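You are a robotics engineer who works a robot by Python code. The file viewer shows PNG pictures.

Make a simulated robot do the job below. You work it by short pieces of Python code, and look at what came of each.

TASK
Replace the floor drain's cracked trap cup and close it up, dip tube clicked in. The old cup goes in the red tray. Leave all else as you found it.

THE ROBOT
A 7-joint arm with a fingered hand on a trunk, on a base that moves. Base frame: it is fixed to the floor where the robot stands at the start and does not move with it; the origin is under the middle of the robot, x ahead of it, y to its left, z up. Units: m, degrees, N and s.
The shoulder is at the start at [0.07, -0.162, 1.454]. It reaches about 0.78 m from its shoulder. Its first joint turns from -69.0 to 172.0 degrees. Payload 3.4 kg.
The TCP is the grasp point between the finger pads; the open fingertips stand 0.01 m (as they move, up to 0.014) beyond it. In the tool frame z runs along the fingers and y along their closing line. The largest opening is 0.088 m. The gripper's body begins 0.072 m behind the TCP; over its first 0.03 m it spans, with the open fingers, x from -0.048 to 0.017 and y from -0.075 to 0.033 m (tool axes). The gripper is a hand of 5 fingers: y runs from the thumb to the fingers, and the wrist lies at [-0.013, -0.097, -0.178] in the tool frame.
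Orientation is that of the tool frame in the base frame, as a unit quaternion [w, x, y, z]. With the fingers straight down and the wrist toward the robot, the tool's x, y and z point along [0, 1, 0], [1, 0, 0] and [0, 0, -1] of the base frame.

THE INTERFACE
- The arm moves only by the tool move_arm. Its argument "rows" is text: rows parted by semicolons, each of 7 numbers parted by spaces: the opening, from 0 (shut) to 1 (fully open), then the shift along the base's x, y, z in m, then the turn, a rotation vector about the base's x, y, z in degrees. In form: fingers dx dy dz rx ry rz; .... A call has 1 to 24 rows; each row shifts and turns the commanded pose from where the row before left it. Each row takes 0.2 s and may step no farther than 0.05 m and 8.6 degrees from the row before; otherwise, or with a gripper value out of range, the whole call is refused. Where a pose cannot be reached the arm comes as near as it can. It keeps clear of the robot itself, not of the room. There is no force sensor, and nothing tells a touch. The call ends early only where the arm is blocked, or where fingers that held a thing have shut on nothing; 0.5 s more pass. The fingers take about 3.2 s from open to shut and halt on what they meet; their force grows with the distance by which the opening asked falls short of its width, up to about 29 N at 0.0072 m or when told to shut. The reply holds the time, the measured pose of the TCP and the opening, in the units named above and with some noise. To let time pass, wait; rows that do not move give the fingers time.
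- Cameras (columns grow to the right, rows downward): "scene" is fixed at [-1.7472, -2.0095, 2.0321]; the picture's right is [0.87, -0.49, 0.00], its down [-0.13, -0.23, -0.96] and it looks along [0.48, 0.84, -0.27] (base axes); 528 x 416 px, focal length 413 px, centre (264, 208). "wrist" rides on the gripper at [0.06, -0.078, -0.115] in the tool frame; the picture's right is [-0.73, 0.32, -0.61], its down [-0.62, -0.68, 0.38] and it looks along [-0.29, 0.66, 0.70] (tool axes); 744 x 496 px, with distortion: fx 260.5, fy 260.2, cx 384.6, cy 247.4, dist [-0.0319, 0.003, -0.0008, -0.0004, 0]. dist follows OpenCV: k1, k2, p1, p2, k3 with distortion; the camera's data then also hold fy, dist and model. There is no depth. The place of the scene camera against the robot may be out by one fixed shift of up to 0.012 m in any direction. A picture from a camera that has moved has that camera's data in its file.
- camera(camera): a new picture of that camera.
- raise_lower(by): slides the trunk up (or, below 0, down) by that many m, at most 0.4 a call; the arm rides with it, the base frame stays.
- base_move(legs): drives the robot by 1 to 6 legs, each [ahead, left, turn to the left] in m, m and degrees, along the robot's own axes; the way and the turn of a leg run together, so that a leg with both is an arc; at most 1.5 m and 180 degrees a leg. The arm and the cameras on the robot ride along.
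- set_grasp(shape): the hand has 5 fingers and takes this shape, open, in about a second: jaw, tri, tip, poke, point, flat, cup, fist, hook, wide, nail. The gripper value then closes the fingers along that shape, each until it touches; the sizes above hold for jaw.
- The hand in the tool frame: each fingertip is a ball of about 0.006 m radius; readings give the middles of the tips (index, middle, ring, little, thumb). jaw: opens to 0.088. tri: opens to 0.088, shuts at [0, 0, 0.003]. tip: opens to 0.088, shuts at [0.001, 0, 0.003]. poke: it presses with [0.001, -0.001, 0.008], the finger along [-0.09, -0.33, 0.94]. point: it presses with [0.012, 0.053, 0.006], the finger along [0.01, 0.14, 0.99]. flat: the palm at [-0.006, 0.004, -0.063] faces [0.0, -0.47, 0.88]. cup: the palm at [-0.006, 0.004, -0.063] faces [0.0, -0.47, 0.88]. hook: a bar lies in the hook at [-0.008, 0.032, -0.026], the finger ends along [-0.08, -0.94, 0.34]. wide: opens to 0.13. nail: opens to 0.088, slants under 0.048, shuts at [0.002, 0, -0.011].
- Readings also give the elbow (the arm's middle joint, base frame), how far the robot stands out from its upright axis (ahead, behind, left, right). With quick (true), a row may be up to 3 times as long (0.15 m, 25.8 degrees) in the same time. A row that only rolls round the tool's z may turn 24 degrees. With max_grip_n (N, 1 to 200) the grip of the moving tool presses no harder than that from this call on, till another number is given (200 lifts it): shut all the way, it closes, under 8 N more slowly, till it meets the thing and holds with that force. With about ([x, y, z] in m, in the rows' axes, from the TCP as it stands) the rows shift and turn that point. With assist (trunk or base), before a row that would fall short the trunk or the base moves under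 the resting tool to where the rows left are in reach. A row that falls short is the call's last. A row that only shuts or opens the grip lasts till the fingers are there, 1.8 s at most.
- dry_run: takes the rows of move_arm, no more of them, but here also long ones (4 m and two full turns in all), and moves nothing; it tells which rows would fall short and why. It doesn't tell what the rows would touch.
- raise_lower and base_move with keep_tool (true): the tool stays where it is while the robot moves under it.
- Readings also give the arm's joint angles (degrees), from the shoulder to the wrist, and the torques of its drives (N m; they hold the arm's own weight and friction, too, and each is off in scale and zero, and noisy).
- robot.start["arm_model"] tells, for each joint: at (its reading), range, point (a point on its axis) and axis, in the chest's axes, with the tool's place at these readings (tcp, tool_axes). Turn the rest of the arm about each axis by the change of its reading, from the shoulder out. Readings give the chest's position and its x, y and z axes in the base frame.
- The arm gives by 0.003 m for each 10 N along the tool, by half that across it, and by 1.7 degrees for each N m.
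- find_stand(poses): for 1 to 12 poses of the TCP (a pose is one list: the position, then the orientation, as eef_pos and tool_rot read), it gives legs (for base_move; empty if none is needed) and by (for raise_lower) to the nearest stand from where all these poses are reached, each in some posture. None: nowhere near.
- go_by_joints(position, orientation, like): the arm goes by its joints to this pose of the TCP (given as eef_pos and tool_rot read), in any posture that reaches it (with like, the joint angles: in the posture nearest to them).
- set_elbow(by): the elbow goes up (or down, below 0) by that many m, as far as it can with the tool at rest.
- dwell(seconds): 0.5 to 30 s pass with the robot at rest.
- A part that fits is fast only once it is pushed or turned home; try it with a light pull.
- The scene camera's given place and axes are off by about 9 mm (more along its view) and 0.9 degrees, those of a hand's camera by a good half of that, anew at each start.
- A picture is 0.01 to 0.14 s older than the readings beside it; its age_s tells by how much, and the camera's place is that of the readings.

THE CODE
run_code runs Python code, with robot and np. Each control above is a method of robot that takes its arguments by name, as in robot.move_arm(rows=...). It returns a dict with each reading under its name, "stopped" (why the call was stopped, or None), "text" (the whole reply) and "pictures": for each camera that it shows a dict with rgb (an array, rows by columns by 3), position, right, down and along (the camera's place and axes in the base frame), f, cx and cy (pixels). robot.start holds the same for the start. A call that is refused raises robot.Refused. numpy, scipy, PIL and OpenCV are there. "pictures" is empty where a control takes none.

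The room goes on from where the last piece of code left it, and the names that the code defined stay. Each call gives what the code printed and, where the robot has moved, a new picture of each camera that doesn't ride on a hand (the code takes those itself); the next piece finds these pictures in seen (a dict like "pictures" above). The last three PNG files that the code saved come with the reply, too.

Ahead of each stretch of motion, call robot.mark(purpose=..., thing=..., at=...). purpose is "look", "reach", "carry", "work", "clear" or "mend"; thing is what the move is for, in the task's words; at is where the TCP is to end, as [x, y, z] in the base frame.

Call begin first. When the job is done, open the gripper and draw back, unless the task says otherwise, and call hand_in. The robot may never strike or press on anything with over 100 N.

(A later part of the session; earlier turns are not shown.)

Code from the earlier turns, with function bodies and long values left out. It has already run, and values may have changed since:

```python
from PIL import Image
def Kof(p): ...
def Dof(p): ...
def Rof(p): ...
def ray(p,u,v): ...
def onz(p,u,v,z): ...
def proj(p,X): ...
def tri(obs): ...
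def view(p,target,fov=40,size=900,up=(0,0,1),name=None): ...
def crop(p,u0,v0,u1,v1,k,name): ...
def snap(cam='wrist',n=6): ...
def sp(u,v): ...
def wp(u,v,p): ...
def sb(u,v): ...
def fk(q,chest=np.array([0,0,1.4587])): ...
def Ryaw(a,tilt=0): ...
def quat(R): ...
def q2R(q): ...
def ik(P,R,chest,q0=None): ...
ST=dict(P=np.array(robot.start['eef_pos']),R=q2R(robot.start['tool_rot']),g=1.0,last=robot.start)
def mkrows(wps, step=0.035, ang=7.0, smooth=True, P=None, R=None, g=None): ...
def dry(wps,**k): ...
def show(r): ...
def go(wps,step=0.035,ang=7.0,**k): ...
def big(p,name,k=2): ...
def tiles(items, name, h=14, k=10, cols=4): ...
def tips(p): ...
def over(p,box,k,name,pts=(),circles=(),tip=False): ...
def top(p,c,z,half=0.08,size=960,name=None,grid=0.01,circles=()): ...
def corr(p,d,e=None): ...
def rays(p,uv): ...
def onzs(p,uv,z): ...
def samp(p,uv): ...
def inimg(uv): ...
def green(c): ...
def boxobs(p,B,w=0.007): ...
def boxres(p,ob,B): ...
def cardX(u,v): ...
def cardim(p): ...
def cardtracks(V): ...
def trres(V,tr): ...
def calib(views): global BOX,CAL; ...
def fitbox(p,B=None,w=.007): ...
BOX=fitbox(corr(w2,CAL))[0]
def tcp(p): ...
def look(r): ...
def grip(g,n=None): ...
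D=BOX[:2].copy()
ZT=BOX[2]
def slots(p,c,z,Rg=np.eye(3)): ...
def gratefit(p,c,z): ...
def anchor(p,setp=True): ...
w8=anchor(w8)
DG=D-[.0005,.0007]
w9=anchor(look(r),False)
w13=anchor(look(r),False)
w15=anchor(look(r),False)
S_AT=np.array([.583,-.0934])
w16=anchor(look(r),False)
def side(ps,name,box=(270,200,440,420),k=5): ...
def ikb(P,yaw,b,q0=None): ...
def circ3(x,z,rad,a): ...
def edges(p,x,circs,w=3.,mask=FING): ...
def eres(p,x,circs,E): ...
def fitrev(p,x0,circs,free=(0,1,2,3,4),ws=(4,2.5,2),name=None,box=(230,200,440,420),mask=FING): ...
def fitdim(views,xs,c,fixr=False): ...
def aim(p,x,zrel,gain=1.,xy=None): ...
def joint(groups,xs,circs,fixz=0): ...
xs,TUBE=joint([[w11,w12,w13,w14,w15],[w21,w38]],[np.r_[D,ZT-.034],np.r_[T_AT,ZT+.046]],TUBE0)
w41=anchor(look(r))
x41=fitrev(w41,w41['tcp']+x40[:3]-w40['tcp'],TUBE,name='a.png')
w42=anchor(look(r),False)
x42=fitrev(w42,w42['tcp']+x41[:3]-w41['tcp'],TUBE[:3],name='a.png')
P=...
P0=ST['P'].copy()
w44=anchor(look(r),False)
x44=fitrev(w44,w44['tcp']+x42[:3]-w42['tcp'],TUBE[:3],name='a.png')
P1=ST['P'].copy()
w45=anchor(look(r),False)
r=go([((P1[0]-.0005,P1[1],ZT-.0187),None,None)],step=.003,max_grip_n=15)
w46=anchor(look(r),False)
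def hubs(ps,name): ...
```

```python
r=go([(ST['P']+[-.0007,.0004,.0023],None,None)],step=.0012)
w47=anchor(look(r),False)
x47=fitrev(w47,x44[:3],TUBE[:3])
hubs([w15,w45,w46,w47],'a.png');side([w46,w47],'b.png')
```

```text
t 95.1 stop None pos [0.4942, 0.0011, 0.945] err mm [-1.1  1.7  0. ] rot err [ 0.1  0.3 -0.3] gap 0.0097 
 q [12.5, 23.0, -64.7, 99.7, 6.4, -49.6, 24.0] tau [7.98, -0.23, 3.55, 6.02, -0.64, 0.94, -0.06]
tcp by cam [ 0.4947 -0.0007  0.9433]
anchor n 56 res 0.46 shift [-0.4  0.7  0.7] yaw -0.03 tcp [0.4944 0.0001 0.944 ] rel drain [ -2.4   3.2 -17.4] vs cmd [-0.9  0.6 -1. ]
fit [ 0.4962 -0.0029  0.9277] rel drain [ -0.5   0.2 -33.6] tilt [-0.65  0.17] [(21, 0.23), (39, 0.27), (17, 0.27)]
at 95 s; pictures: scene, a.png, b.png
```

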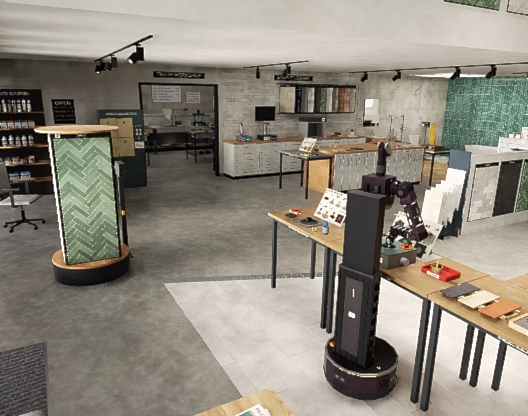

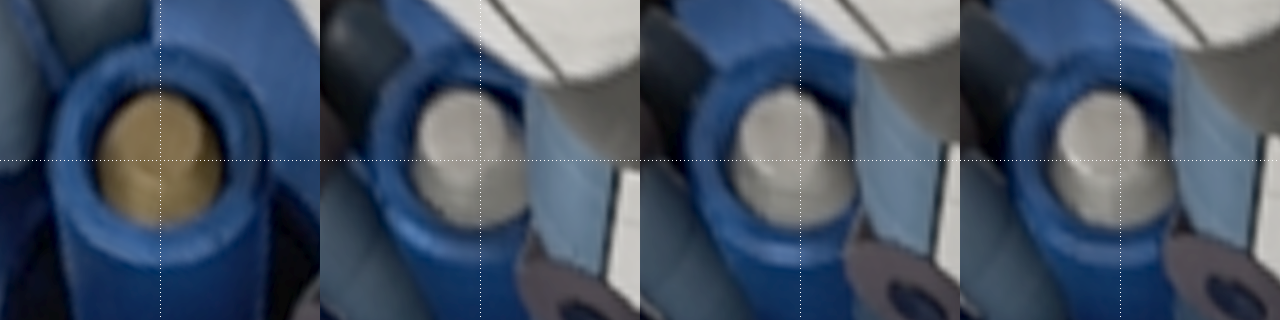

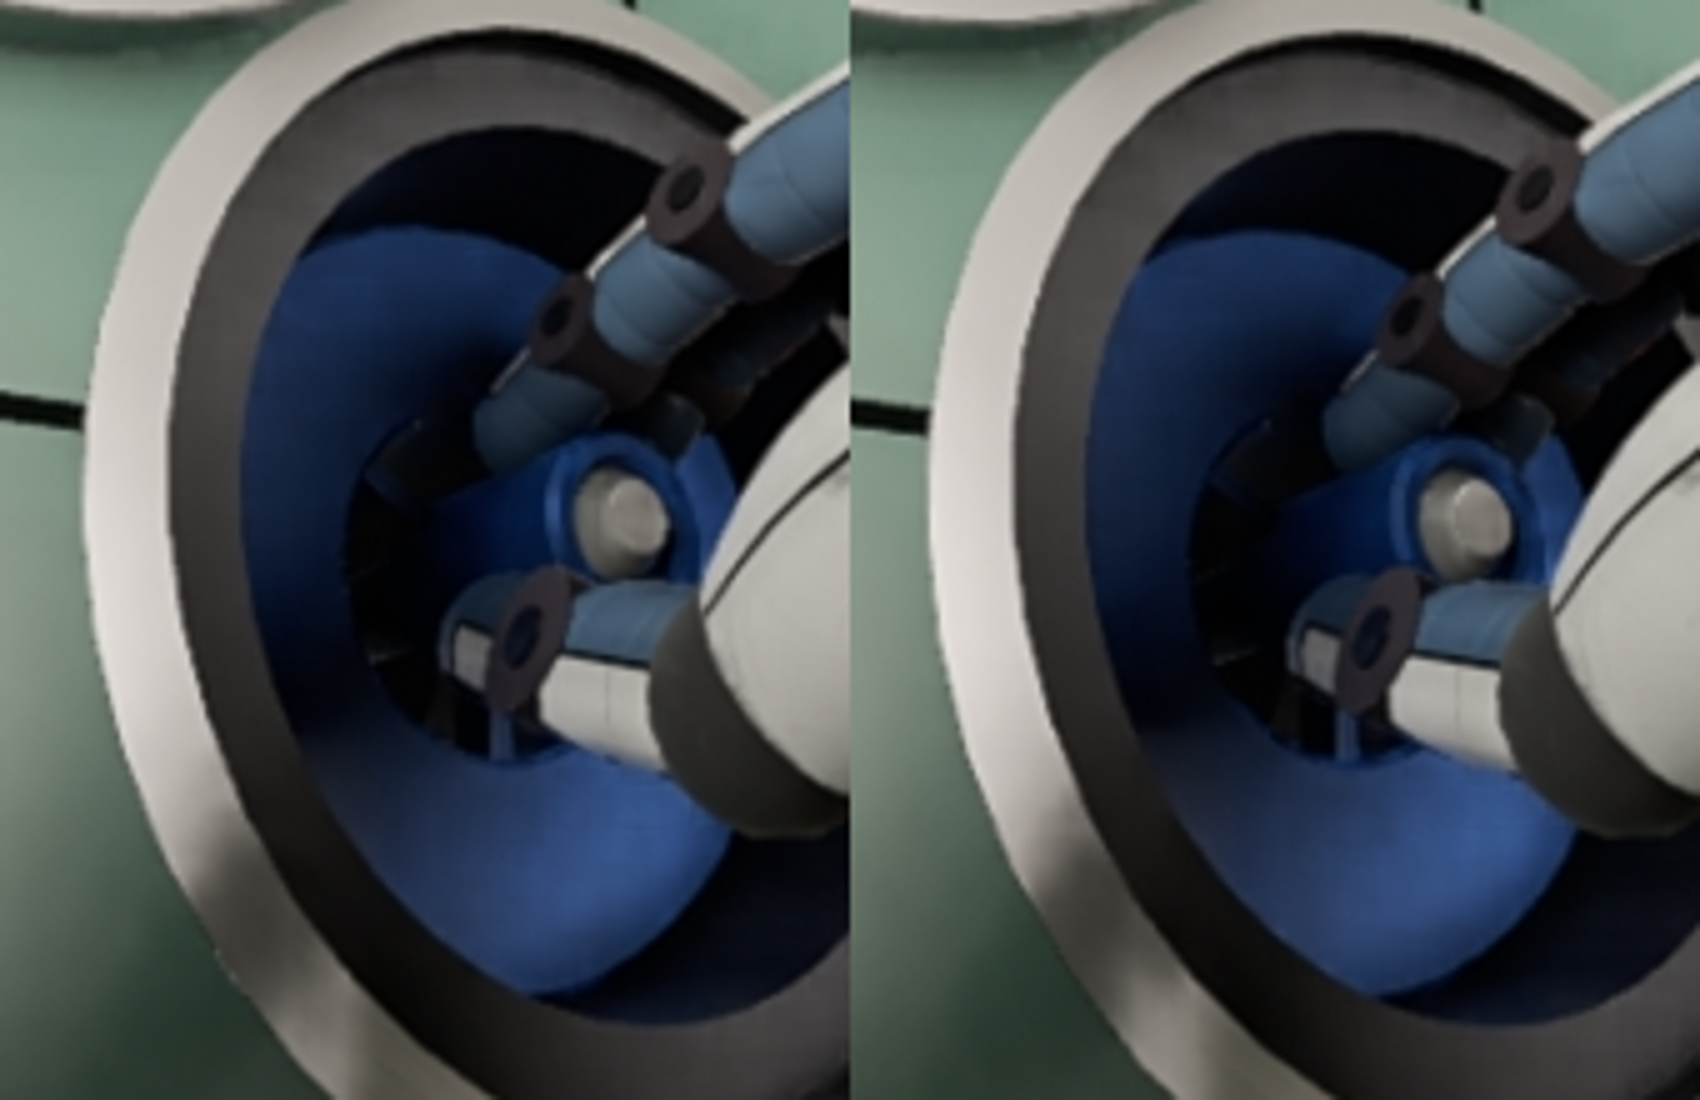

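```python
robot.mark(purpose='clear',thing='dip tube',at=[*DG,.975])
r=go([(ST['P']+[0,0,-.0012],None,None)])
r=grip(.42)
r=go([((ST['P'][0],ST['P'][1]-.001,.975),None,.48)],step=.012)
w48=anchor(look(r),False)
x48=fitrev(w48,x44[:3],TUBE[:3],name='a.png')
robot.mark(purpose='reach',thing='strainer',at=[*S_AT,.9785])
path=[((.52,-.025,1.0),None,.5),((S_AT[0]-.012,S_AT[1]+.012,1.008),None,.52),((*S_AT,1.004),None,.52),((*S_AT,.998),None,.52)]
if 'every row' in dry(path+[((*S_AT,.9785),None,None)],step=.02):
    r=go(path,step=.02)
    w49=anchor(look(r),False)
    OR=(1,0,-1)
    STR0=[(0,.0445,[(-65,65)],-1,OR),(.012,.045,[(85,275)],-1,OR),(.0225,.012,[(-100,100)],1,OR)]
    xs2,STR=joint([[w13,w49]],[np.r_[S_AT,ZT]],STR0)
    x49=fitrev(w49,xs2[0],STR,name='b.png')
    top(w49,S_AT,ZT+.003,name='c.png',half=.06);
```

```text
t 95.5 stop None pos [0.4942, 0.0011, 0.9445] err mm [-1.1  1.7  0.7] rot err [ 0.1  0.1 -0.3] gap 0.0098 
 q [12.5, 23.0, -64.6, 99.5, 6.3, -49.3, 24.0] tau [6.38, -0.24, 3.23, 4.82, -0.69, 0.63, -0.09]
t 97.0 stop None pos [0.4953, 0.0016, 0.9439] err mm [0.  2.2 0.1] rot err [ 0.2  0.1 -0.1] gap 0.0372 
 q [12.6, 23.0, -64.7, 99.6, 6.6, -49.4, 23.8] tau [4.95, -0.26, 1.97, 4.55, -0.17, 0.43, 0.04]
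 tips [[0.0063, 0.0244, 0.0038], [-0.0072, 0.0249, 0.0032], [0.0, -0.0259, 0.0027]]
t 98.2 stop None pos [0.4949, -0.0009, 0.976] err mm [-0.4  0.7  1. ] rot err [ 0.2  0.1 -0.1] gap 0.0417 
 q [13.4, 24.7, -63.8, 107.2, 8.1, -55.8, 23.8] tau [5.69, -0.33, 1.94, 4.3, -0.18, 0.5, 0.02]
tcp by cam [ 0.4948 -0.0022  0.9753]
anchor n 64 res 0.22 shift [ 0.5 -0.   1.2] yaw -0.06 tcp [ 0.4952 -0.0022  0.9765] rel drain [-1.5  0.9 15.1] vs cmd [-0.  -0.7  1.5]
fit [ 0.4966 -0.0029  0.9275] rel drain [ -0.1   0.2 -33.8] tilt [-0.09 -0.53] [(23, 0.12), (46, 0.27), (17, 0.34)]
9 every row is in reach
t 100.2 stop None pos [0.5829, -0.0909, 0.9977] err mm [-0.1  2.5 -0.3] rot err [ 0.2  0.2 -0.1] gap 0.0442 
 q [20.8, 41.1, -59.5, 106.9, 29.6, -46.1, 14.0] tau [6.19, 3.73, 3.41, 4.0, -0.19, 0.47, 0.08]
tcp by cam [ 0.5836 -0.0922  0.9972]
anchor n 78 res 0.32 shift [-0.3 -0.6  0.2] yaw -0.07 tcp [ 0.5833 -0.0928  0.9975] rel drain [ 86.6 -89.8  36.1] vs cmd [ 0.3  0.6 -0.5]
[array([ 86.5, -90.2,   0.6])] [[-0.0, 45.84], [9.51, 46.01], [21.47, 11.67]] 0.15
fit [ 0.5833 -0.0934  0.9623] rel drain [ 86.6 -90.3   0.9] tilt [-0.13 -0.36] [(33, 0.07), (17, 0.06), (17, 0.17)]
at 100 s; pictures: scene, a.png, b.png, c.png
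```

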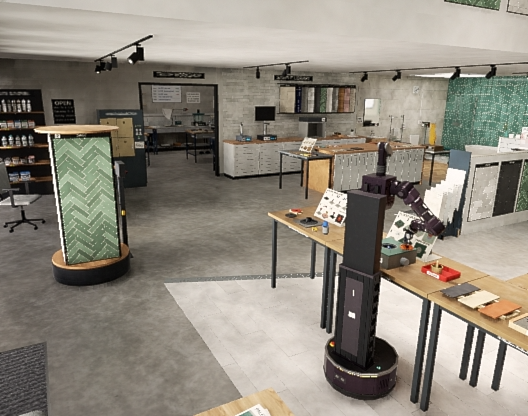

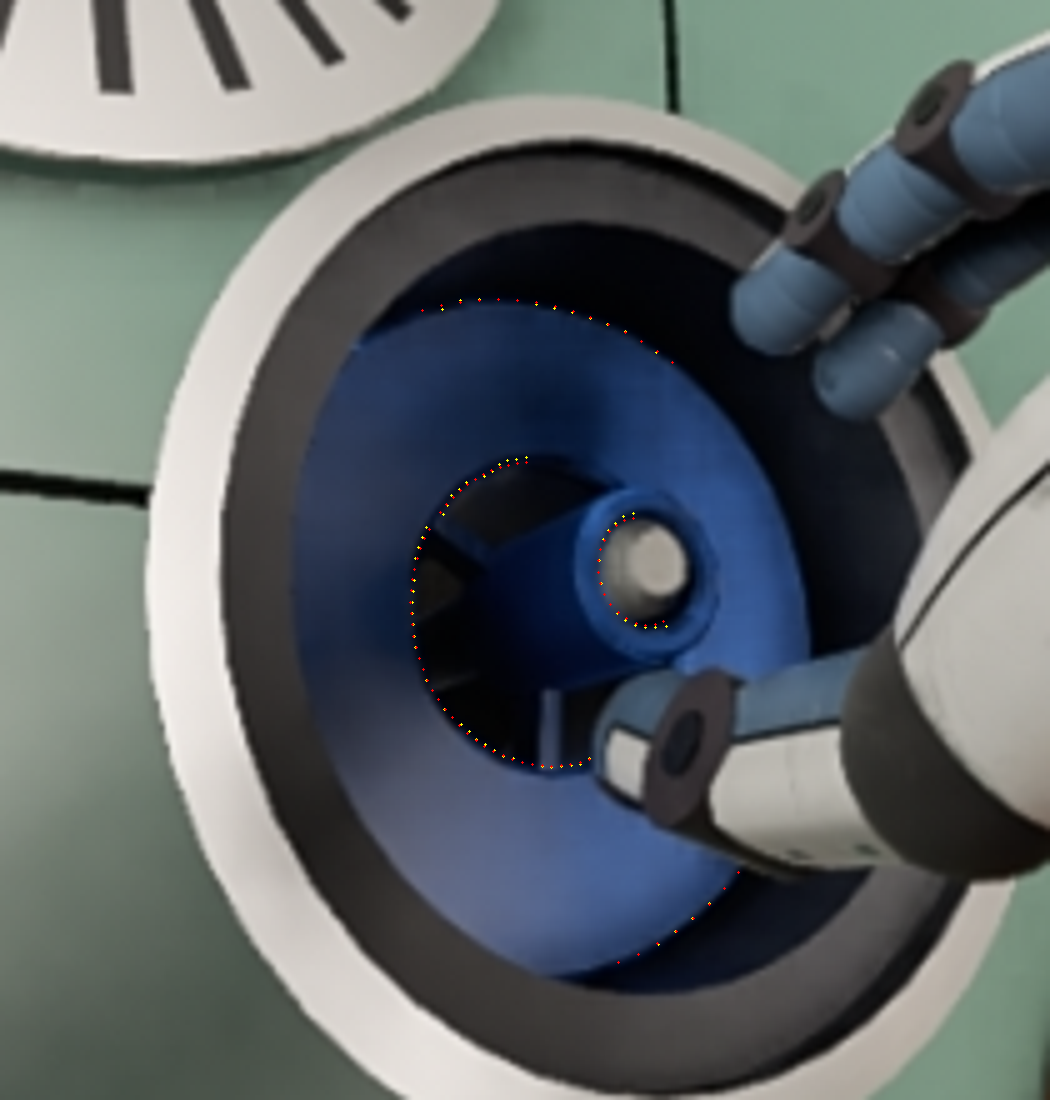

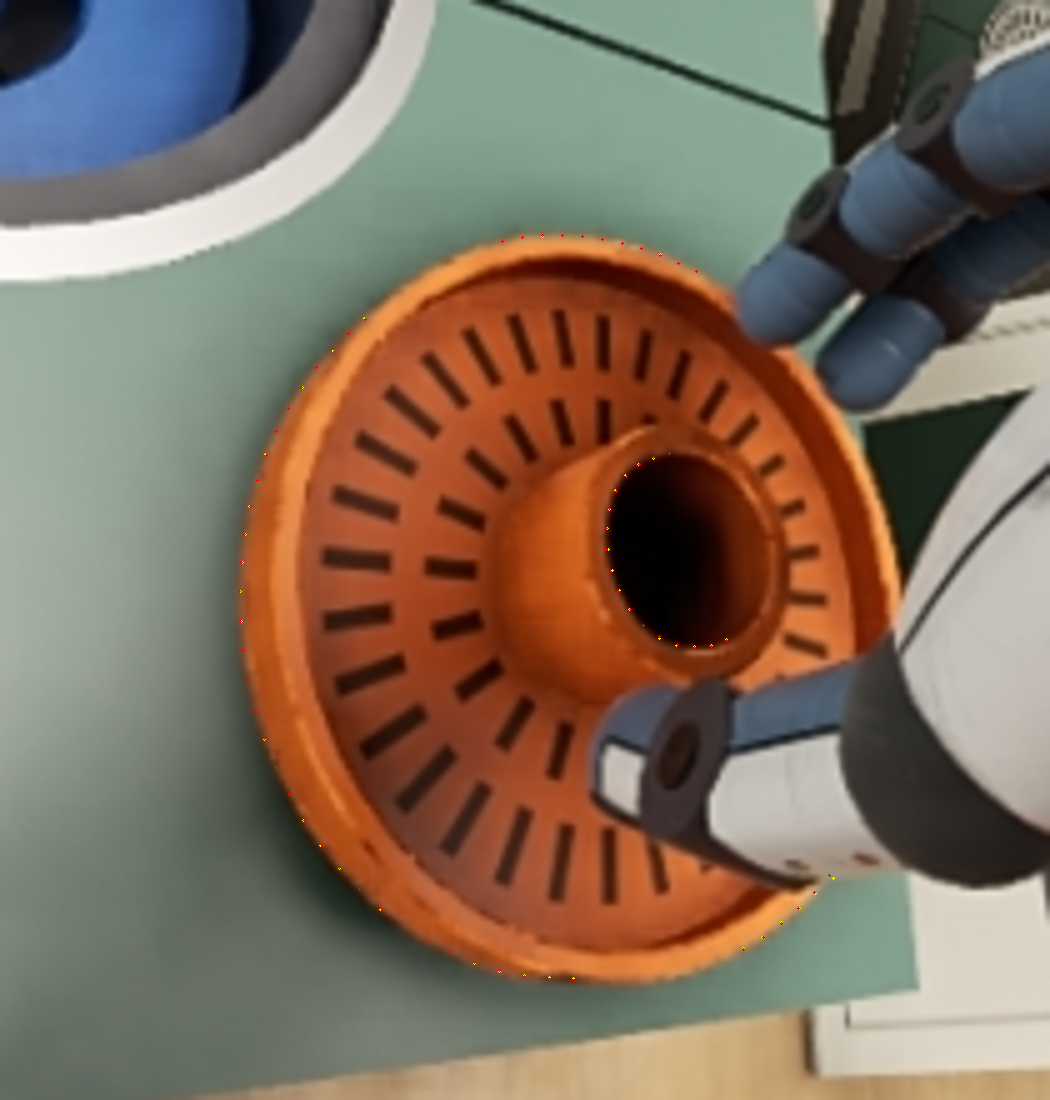

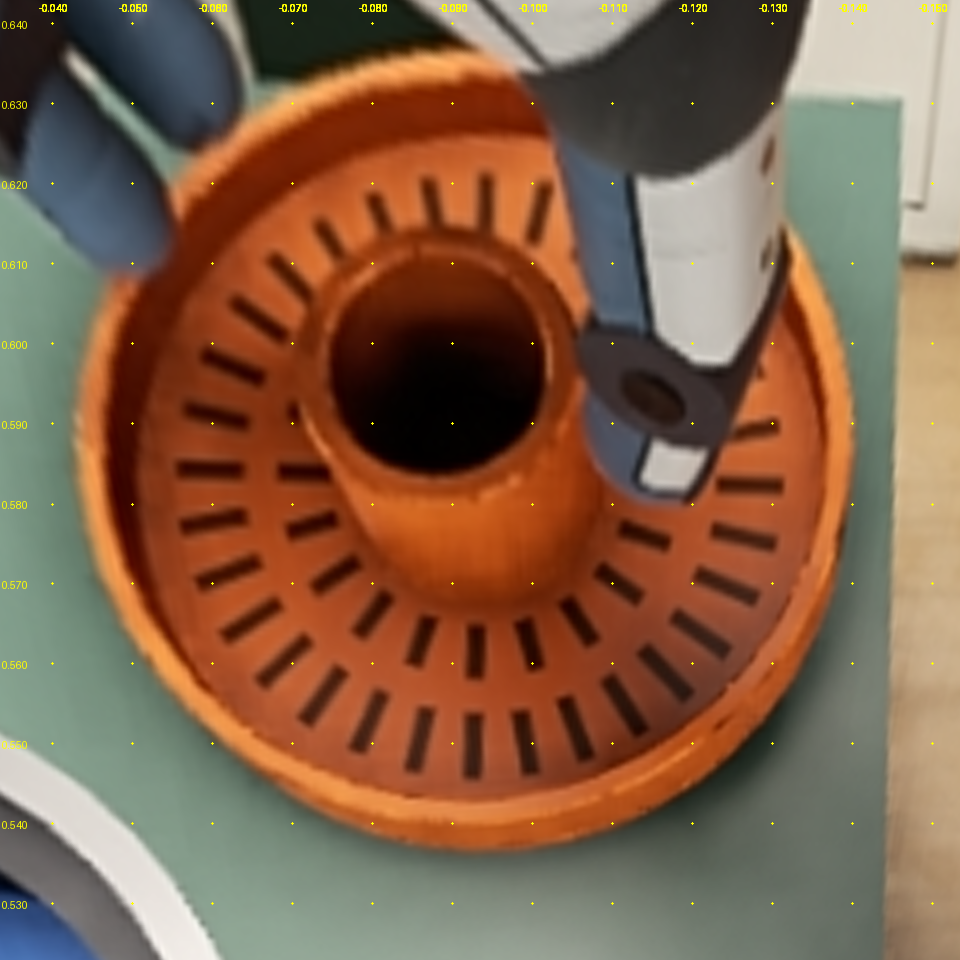

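```python
r=go([((*S_AT,.9783),None,.47)],step=.007)
r=grip(0,10)
w50=anchor(look(r),False)
x50=fitrev(w50,xs2[0],STR)
off=w50['tcp']-x50[:3];print(off)
robot.mark(purpose='carry',thing='strainer',at=[*DG,.9445])
A=D+off[:2]
r=go([((*S_AT,.988),None,None),((S_AT[0]-.012,S_AT[1]+.012,.996),None,None),((A[0]+.005,A[1]-.005,.994),None,None)],step=.016)
r=go([((*A,.989),None,None),((*A,.978),None,None)],step=.005)
w51=anchor(look(r))
x51=fitrev(w51,w51['tcp']-off,STR,name='a.png')
x8=fitrev(w8,[*D,ZT-.033],STR[1:],free=(0,1,2));x9=fitrev(w9,[*D,ZT-.033],STR[1:],free=(0,1,2))
```

```text
t 101.3 stop None pos [0.5819, -0.0919, 0.9776] err mm [-1.1  1.5 -0.7] rot err [ 0.1  0.3 -0.1] gap 0.0406 
 q [20.0, 39.7, -60.1, 102.9, 28.9, -43.0, 12.8] tau [6.12, 3.16, 3.4, 4.12, -0.14, 0.42, 0.06]
t 102.9 stop None pos [0.5819, -0.0919, 0.9777] err mm [-1.1  1.5 -0.6] rot err [ 0.1  0.3 -0.1] gap 0.025 
 q [20.0, 39.7, -60.1, 102.9, 28.9, -43.0, 12.8] tau [6.67, 3.15, 3.34, 3.94, -0.08, 0.48, 0.04]
 tips [[0.007, 0.0184, 0.0024], [-0.0071, 0.0186, 0.0037], [-0.0004, -0.0184, 0.0017]]
tcp by cam [ 0.5835 -0.0935  0.9778]
anchor n 76 res 0.39 shift [-0.1  0.7  0.5] yaw -0.1 tcp [ 0.5835 -0.0928  0.9782] rel drain [ 86.7 -89.7  16.9] vs cmd [ 0.5  0.6 -0.1]
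fit [ 0.5839 -0.0915  0.9628] rel drain [ 87.2 -88.5   1.4] tilt [-0.61 -0.68] [(33, 0.1), (17, 0.09), (17, 0.15)]
[-0.00043159 -0.00126994  0.01543518]
t 105.2 stop None pos [0.5016, -0.0082, 0.994] err mm [0.3 1.1 0. ] rot err [ 0.1  0.3 -0.1] gap 0.0249 
 q [14.6, 26.6, -63.1, 110.8, 10.4, -58.3, 23.6] tau [5.16, 0.89, 2.37, 4.6, -0.12, 0.55, 0.0]
t 106.6 stop None pos [0.4958, -0.0023, 0.978] err mm [-0.5  2.   0. ] rot err [ 0.1  0.3 -0.1] gap 0.0246 
 q [13.4, 25.2, -63.7, 107.6, 8.4, -55.8, 23.7] tau [4.92, -0.19, 2.15, 4.63, -0.26, 0.38, 0.05]
tcp by cam [ 0.4966 -0.0044  0.977 ]
anchor n 67 res 0.36 shift [-0.5  0.   0.6] yaw 0.03 tcp [ 0.4961 -0.0044  0.9776] rel drain [-0.7 -1.4 16.3] vs cmd [-0.2 -0.1 -0.4]
fit [ 0.4965 -0.0034  0.9625] rel drain [-0.3 -0.3  1.2] tilt [-0.77 -1.54] [(33, 0.14), (16, 0.09), (17, 0.27)]
fit [ 0.497  -0.003   0.9291] rel drain [  0.2   0.1 -32.2] tilt [0. 0.] [(18, 0.08), (17, 0.07)]
fit [ 0.4974 -0.0029  0.9293] rel drain [  0.7   0.2 -32. ] tilt [0. 0.] [(16, 0.17), (17, 0.12)]
at 107 s; pictures: scene, a.png
```

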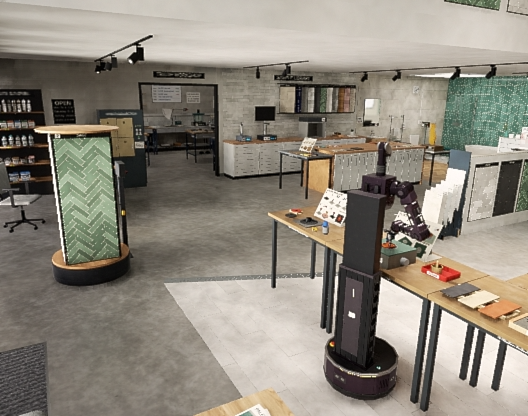

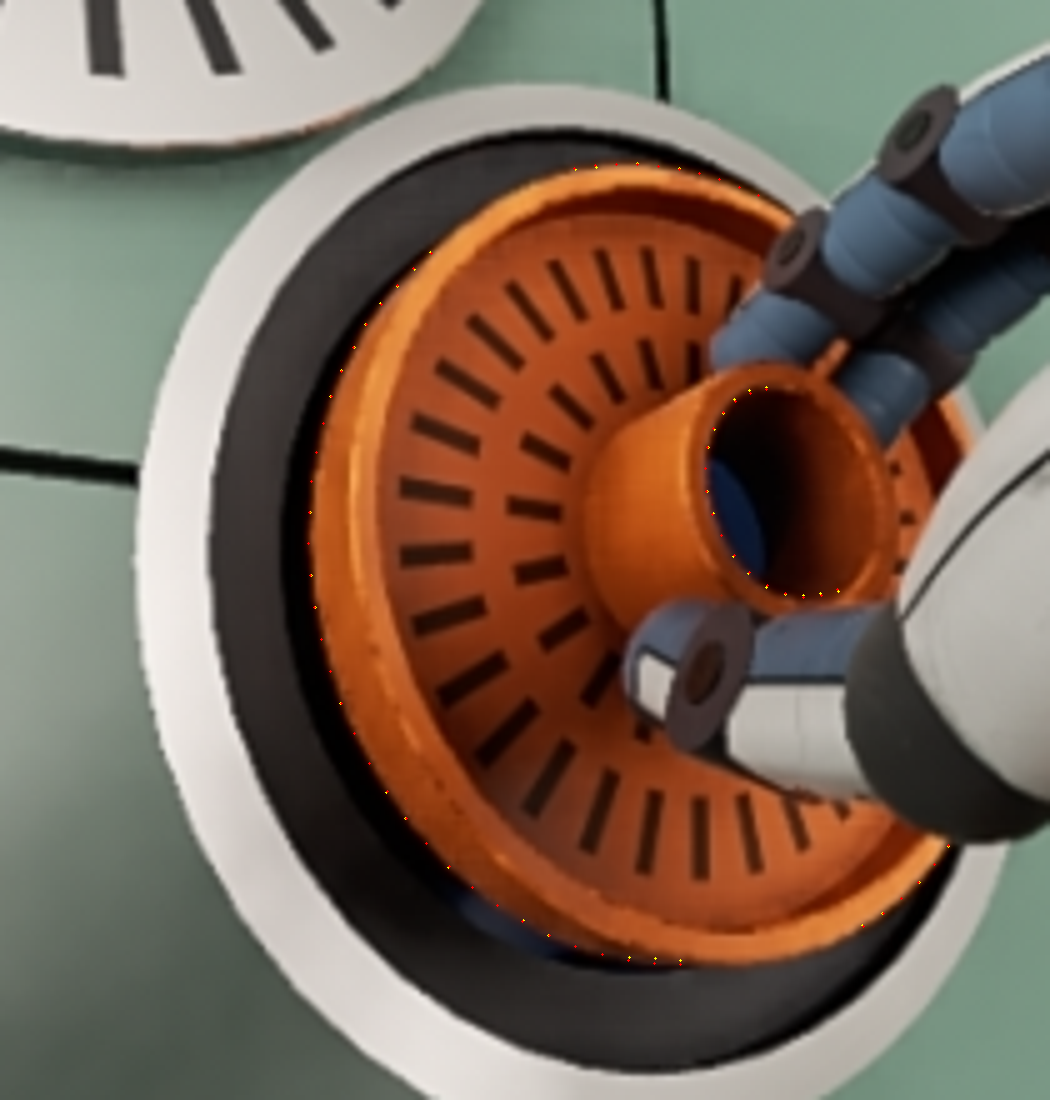

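```python
xx=x51.copy();xx[3:]-=x49[3:]
P,R=aim(w51,xx,-.015,.85,xy=D+[0,.0001])
r=go([(P+[0,0,.0125],R,None),(P,None,None)],step=.003)
w52=anchor(look(r),False)
x52=fitrev(w52,w52['tcp']-off,STR[1:],free=(0,1,2),name='a.png')
if x52[2]-ZT<-.0135:
    ST['P']=w52['tcp'].copy();P,R=aim(w52,x52,-.033,0,xy=D+[0,.0001])
    r=go([(P,None,None)],step=.004)
    w53=anchor(look(r),False)
    x53=fitrev(w53,w53['tcp']-off,STR[1:],free=(0,1,2),name='b.png')
```

```text
t 108.1 stop None pos [0.4959, -0.0029, 0.9619] err mm [-0.7  1.3  0.5] rot err [ 0.2  0.2 -0. ] gap 0.0241 
 q [13.1, 24.7, -63.8, 103.8, 9.2, -52.0, 23.2] tau [5.66, -0.17, 2.08, 4.47, -0.12, 0.53, 0.01]
tcp by cam [ 0.4961 -0.0033  0.9607]
anchor n 64 res 0.31 shift [ 0.2 -0.2  1. ] yaw -0.03 tcp [ 0.4963 -0.0035  0.9616] rel drain [-0.4 -0.4  0.3] vs cmd [-0.3  0.7  0.2]
fit [ 0.4965 -0.0024  0.9463] rel drain [ -0.2   0.7 -15. ] tilt [0. 0.] [(17, 0.09), (17, 0.27)]
t 109.6 stop None pos [0.497, -0.004, 0.9442] err mm [0.4 0.1 0.6] rot err [ 0.2  0.  -0. ] gap 0.0241 
 q [12.6, 23.8, -63.9, 99.7, 8.7, -48.4, 22.8] tau [4.32, -0.1, 1.54, 3.92, -0.11, 0.21, 0.03]
tcp by cam [ 0.4977 -0.0023  0.9443]
anchor n 58 res 0.3 shift [-0.4 -1.7  0.1] yaw -0.05 tcp [ 0.4973 -0.004   0.9444] rel drain [  0.5  -1.  -17. ] vs cmd [0.7 0.1 0.7]
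fit [ 0.4976 -0.0029  0.9294] rel drain [  0.8   0.2 -31.9] tilt [0. 0.] [(17, 0.14), (17, 0.1)]
at 110 s; pictures: scene, a.png, b.png
```

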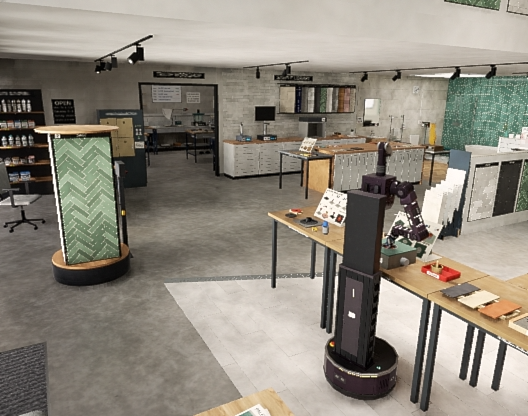

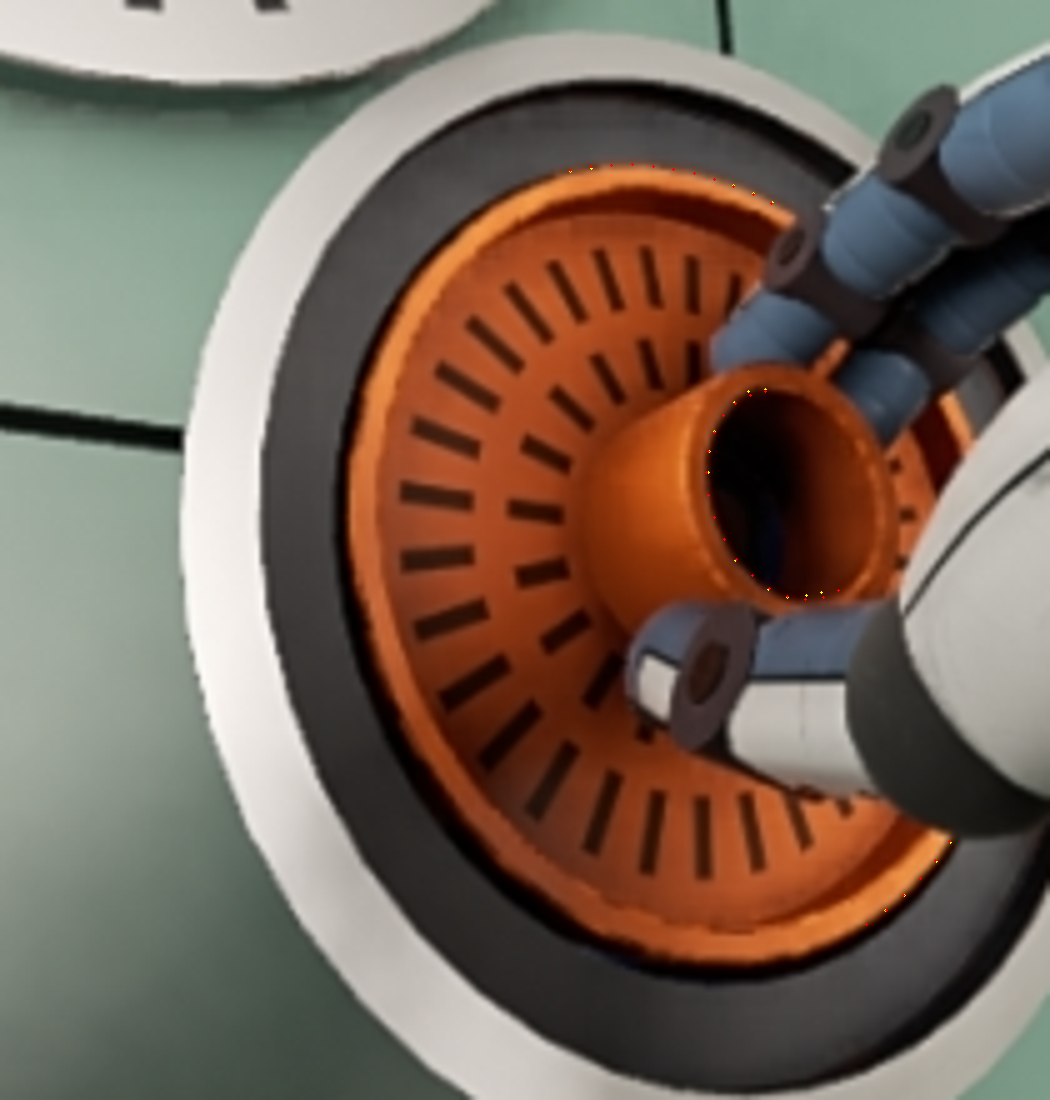

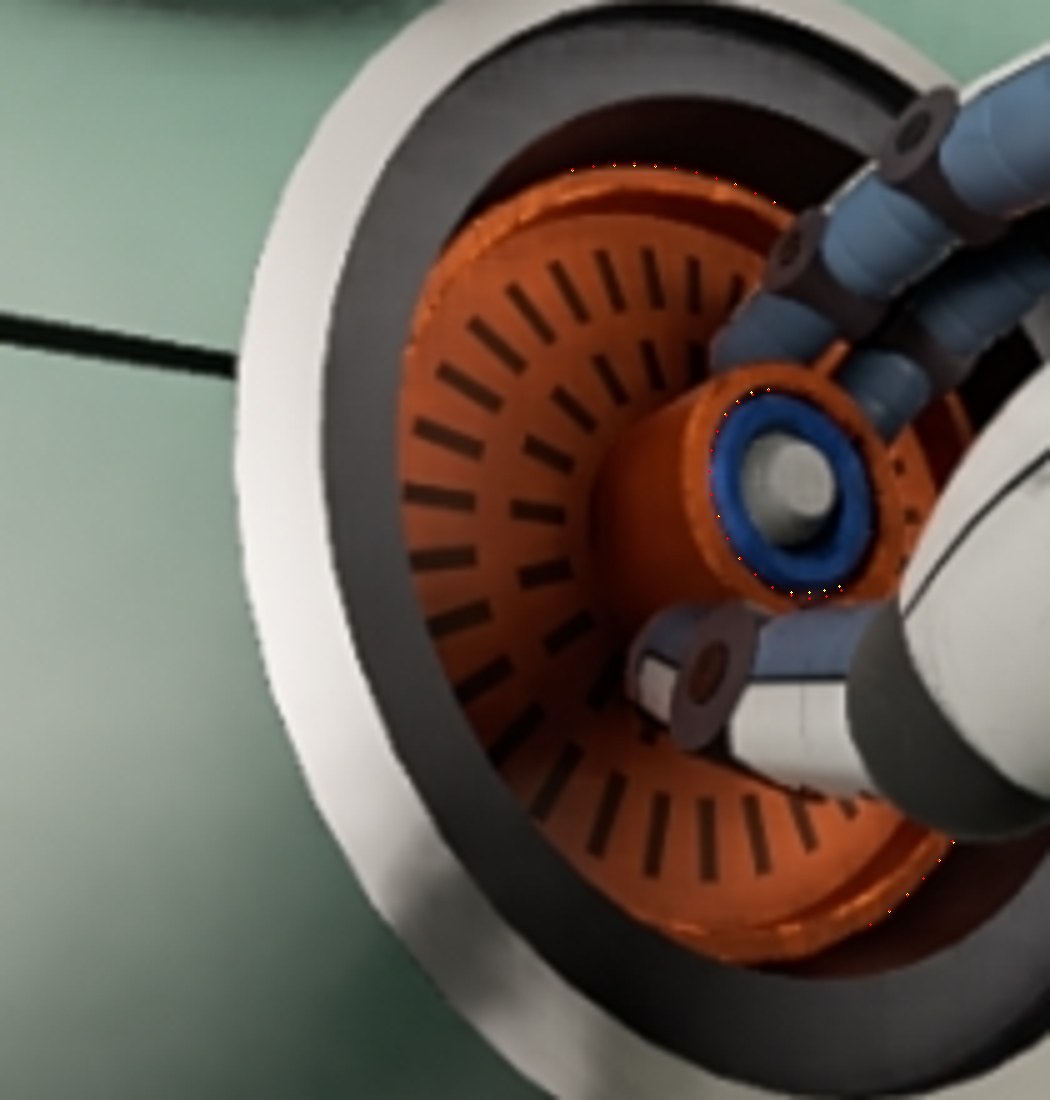

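```python
robot.mark(purpose='clear',thing='strainer',at=[*DG,.975])
r=grip(.48)
r=go([((*DG,.975),Ryaw(60),None)],step=.012)
w54=anchor(look(r),False)
x54=fitrev(w54,x53[:3],STR[1:],free=(0,1,2),name='a.png')
G_AT=np.array([.4159,.0833])
robot.mark(purpose='reach',thing='drain grate',at=[*G_AT,.9783])
path=[((.475,.02,.995),None,.46),((G_AT[0]+.012,G_AT[1]-.012,1.003),None,.45),((*G_AT,1.0),None,.45),((*G_AT,.994),None,.45)]
if 'every row' in dry(path+[((*G_AT,.9785),None,None)],step=.02):
    r=go(path,step=.02)
    w55=anchor(look(r),False)
    g55=gratefit(w55,G_AT,ZT+.006);big(w55,'b.png')
```

```text
t 111.0 stop None pos [0.4977, -0.0028, 0.9425] err mm [ 1.1  1.3 -1.1] rot err [ 0.2  0.2 -0. ] gap 0.042 
 q [12.6, 23.8, -64.0, 99.5, 8.6, -48.3, 22.8] tau [5.32, 0.33, 2.02, 4.53, -0.15, 0.43, 0.04]
 tips [[0.0068, 0.0261, 0.0028], [-0.0074, 0.0275, 0.003], [0.001, -0.0288, 0.0031]]
t 112.2 stop None pos [0.497, -0.0031, 0.9749] err mm [ 0.8  0.7 -0.1] rot err [-0.1  0.3 -0.1] gap 0.042 
 q [13.5, 24.9, -63.3, 106.8, 9.7, -55.8, 23.0] tau [5.7, -0.01, 2.06, 4.27, -0.14, 0.51, 0.0]
tcp by cam [ 0.4976 -0.0047  0.9748]
anchor n 65 res 0.37 shift [-0.7  0.3  0.3] yaw 0.04 tcp [ 0.497  -0.0045  0.9751] rel drain [ 0.3 -1.4 13.8] vs cmd [ 0.8 -0.7  0.1]
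fit [ 0.4976 -0.0029  0.9294] rel drain [  0.8   0.2 -32. ] tilt [0. 0.] [(17, 0.08), (17, 0.07)]
8 every row is in reach
t 114.7 stop None pos [0.4186, 0.0845, 0.994] err mm [2.7 1.2 0. ] rot err [-0.2  0.2 -0.1] gap 0.0405 
 q [9.9, 8.5, -69.5, 104.7, -4.2, -67.1, 28.5] tau [3.7, -3.89, 0.85, 4.76, -0.3, 0.48, 0.08]
tcp by cam [0.4181 0.0833 0.9922]
anchor n 31 res 0.19 shift [-0.6 -0.4  2.4] yaw -0.08 tcp [0.4176 0.083  0.9946] rel drain [-79.1  86.   33.3] vs cmd [ 1.7 -0.3  0.6]
n 19 r 0.0407 c [0.4155 0.0833 0.9679] rot [ 0.2  0.2 -3.9] res 0.05 rel tcp [ -2.6  -0.  -24.3]
at 115 s; pictures: scene, a.png, b.png
```

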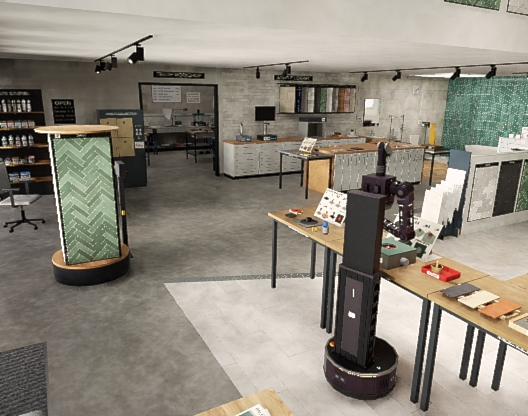

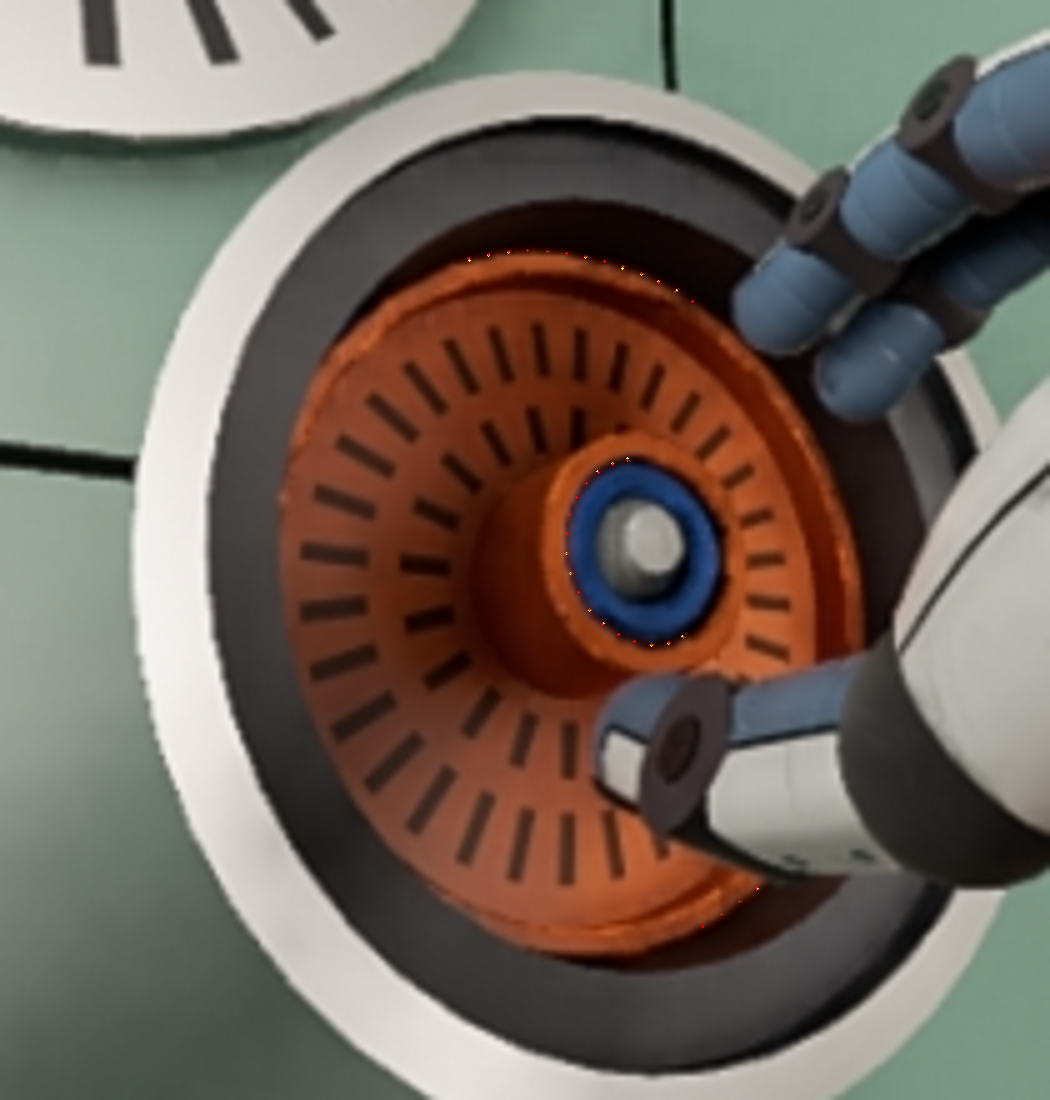

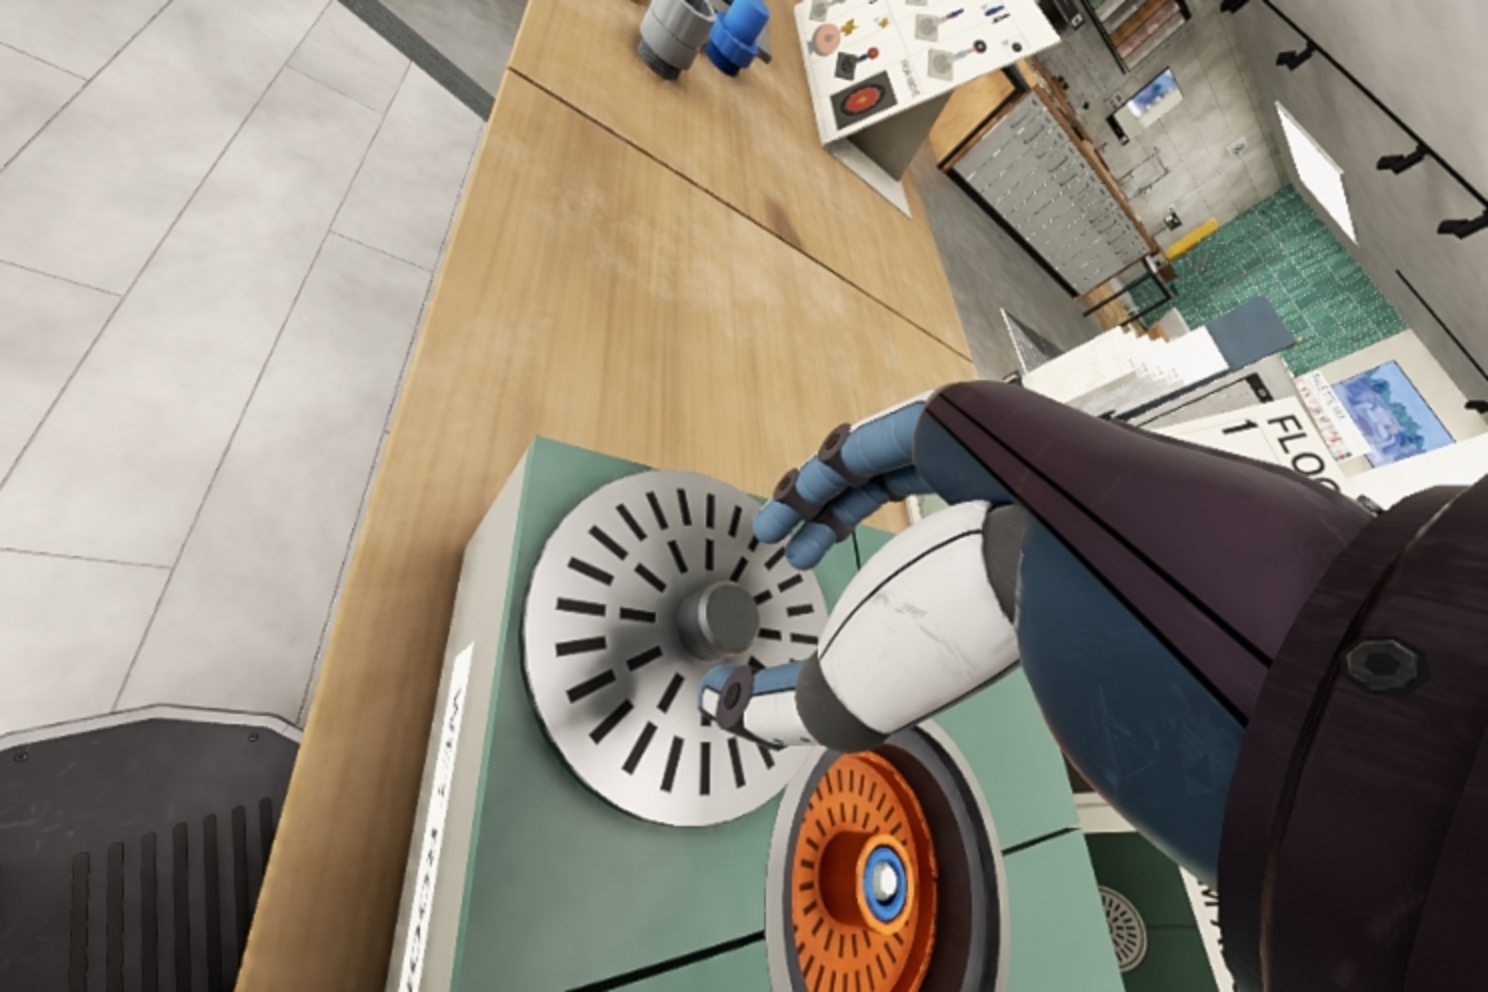

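```python
ST['P']=ST['P']+[.0011,-.0002,.0004]
GG=np.array([.4154,.0831])
r=go([((*GG,.9785),None,.38)],step=.006)
r=grip(0,15)
w56=anchor(look(r),False)
g56=gratefit(w56,G_AT,ZT+.006);off=w56['tcp']-g56[:3];print(off)
robot.mark(purpose='carry',thing='drain grate',at=[*D,.972])
A=D+off[:2]
r=go([((*GG,.988),None,None),((GG[0]+.012,GG[1]-.012,.995),None,None),((A[0]-.005,A[1]+.005,.994),Ryaw(62.6),None)],step=.016)
r=go([((*A,.989),None,None),((*A,.982),None,None)],step=.005)
w57=anchor(look(r))
g57=gratefit(w57,D,w57['tcp'][2]-off[2]);print((g57[:3]-BOX[:3])*1e3)
crop(w57,230,210,450,440,5,'a.png')
```

```text
t 115.7 stop None pos [0.4161, 0.0846, 0.9786] err mm [0.7 1.5 0.1] rot err [-0.2  0.2 -0.1] gap 0.0342 
 q [9.2, 8.5, -69.7, 101.5, -5.3, -63.8, 29.0] tau [3.42, -3.63, 0.96, 4.78, -0.26, 0.44, 0.05]
t 117.5 stop None pos [0.4159, 0.0848, 0.9785] err mm [0.5 1.7 0. ] rot err [-0.1  0.3 -0.1] gap 0.0154 
 q [9.2, 8.5, -69.7, 101.5, -5.3, -63.7, 29.0] tau [4.13, -3.46, 1.15, 4.99, -0.31, 0.41, 0.04]
 tips [[0.007, 0.0122, 0.0031], [-0.0079, 0.0131, 0.0024], [-0.0002, -0.0153, 0.0023]]
tcp by cam [0.4161 0.0824 0.9783]
anchor n 30 res 0.29 shift [-1.   0.4 -0.2] yaw -0.14 tcp [0.4151 0.0829 0.9781] rel drain [-81.6  85.9  16.7] vs cmd [-0.3 -0.2 -0.4]
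n 15 r 0.0407 c [0.4155 0.0831 0.968 ] rot [ 0.   0.1 -4.3] res 0.05 rel tcp [ -0.6   0.7 -10.3]
[-0.00037699 -0.00029064  0.01012507]
t 120.2 stop None pos [0.4899, 0.0047, 0.9945] err mm [-1.4  3.1  0.5] rot err [0.2 0.4 0.1] gap 0.0142 
 q [15.5, 25.1, -64.8, 110.2, 11.9, -58.6, 22.1] tau [5.56, -0.63, 2.44, 4.92, -0.29, 0.54, 0.07]
t 121.4 stop None pos [0.4955, -0.0019, 0.982] err mm [-0.8  1.5  0. ] rot err [0.2 0.4 0.1] gap 0.0142 
 q [15.4, 25.8, -64.7, 107.8, 12.5, -55.6, 21.3] tau [5.52, -0.23, 2.56, 4.97, -0.22, 0.72, 0.04]
tcp by cam [ 0.4954 -0.0016  0.982 ]
anchor n 82 res 0.25 shift [ 0.7 -0.6 -0.3] yaw -0.01 tcp [ 0.4961 -0.0022  0.9817] rel drain [-0.6  0.8 20.3] vs cmd [-0.2  1.1 -0.3]
n 15 r 0.0402 c [ 0.4964 -0.0016  0.9711] rot [-1.2  1.  -0.5] res 0.08 rel tcp [  1.   -0.  -10.9]
[-0.31192732  1.44946476  9.71906088]
at 121 s; pictures: scene, a.png
```

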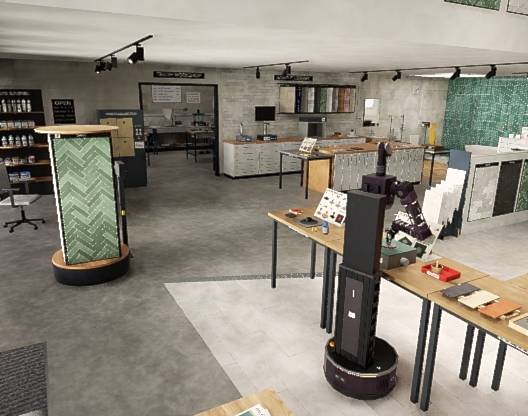

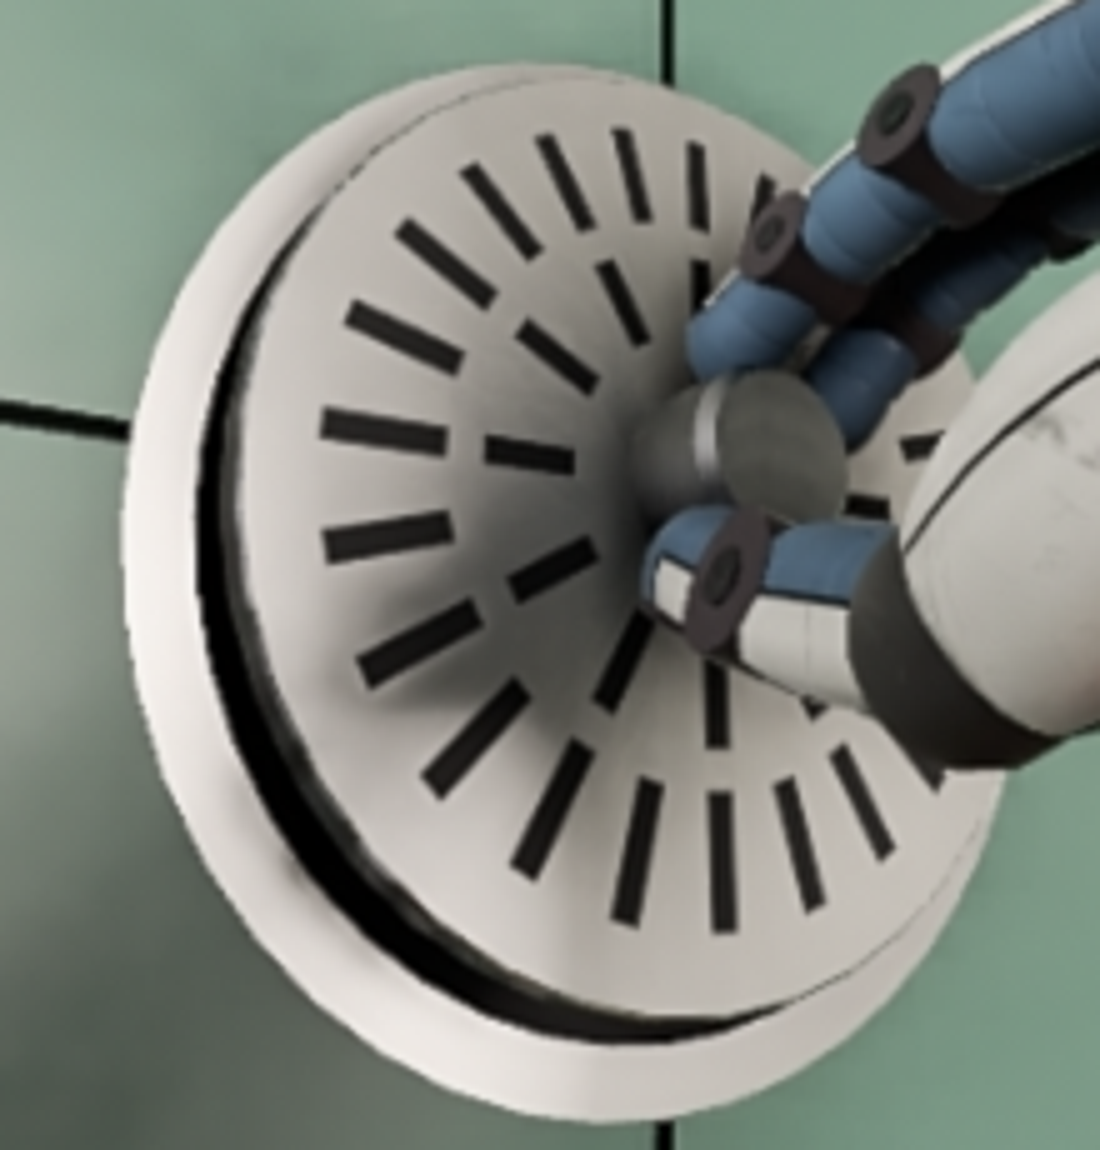

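```python
P,R=aim(w57,g57,-.0007,.8,xy=D+[.0001,.0001])
r=go([(P+[0,0,.009],R,None),(P,None,None)],step=.002)
w58=anchor(look(r),False)
g58=gratefit(w58,D,ZT);print((g58[:3]-BOX[:3])*1e3)
crop(w58,230,210,450,440,5,'a.png')
```

```text
t 122.7 stop None pos [0.4966, -0.0035, 0.9724] err mm [0.2 0.3 1.2] rot err [-0.1  0.2  0.2] gap 0.0144 
 q [14.3, 26.1, -64.6, 106.0, 10.9, -52.3, 21.2] tau [3.75, 0.92, 1.61, 3.57, -0.03, 0.26, 0.03]
tcp by cam [ 0.4955 -0.004   0.9715]
anchor n 81 res 0.27 shift [ 1.1 -0.6  0.2] yaw -0.08 tcp [ 0.4966 -0.0046  0.9717] rel drain [-0.1 -1.5 10.4] vs cmd [ 0.2 -0.8  0.5]
n 15 r 0.0406 c [ 0.4966 -0.004   0.9616] rot [ 0.1  0.1 -1.8] res 0.05 rel tcp [ 1.1 -0.  -9.9]
[-0.14810115 -0.89520854  0.2647908 ]
at 123 s; pictures: scene, a.png
```

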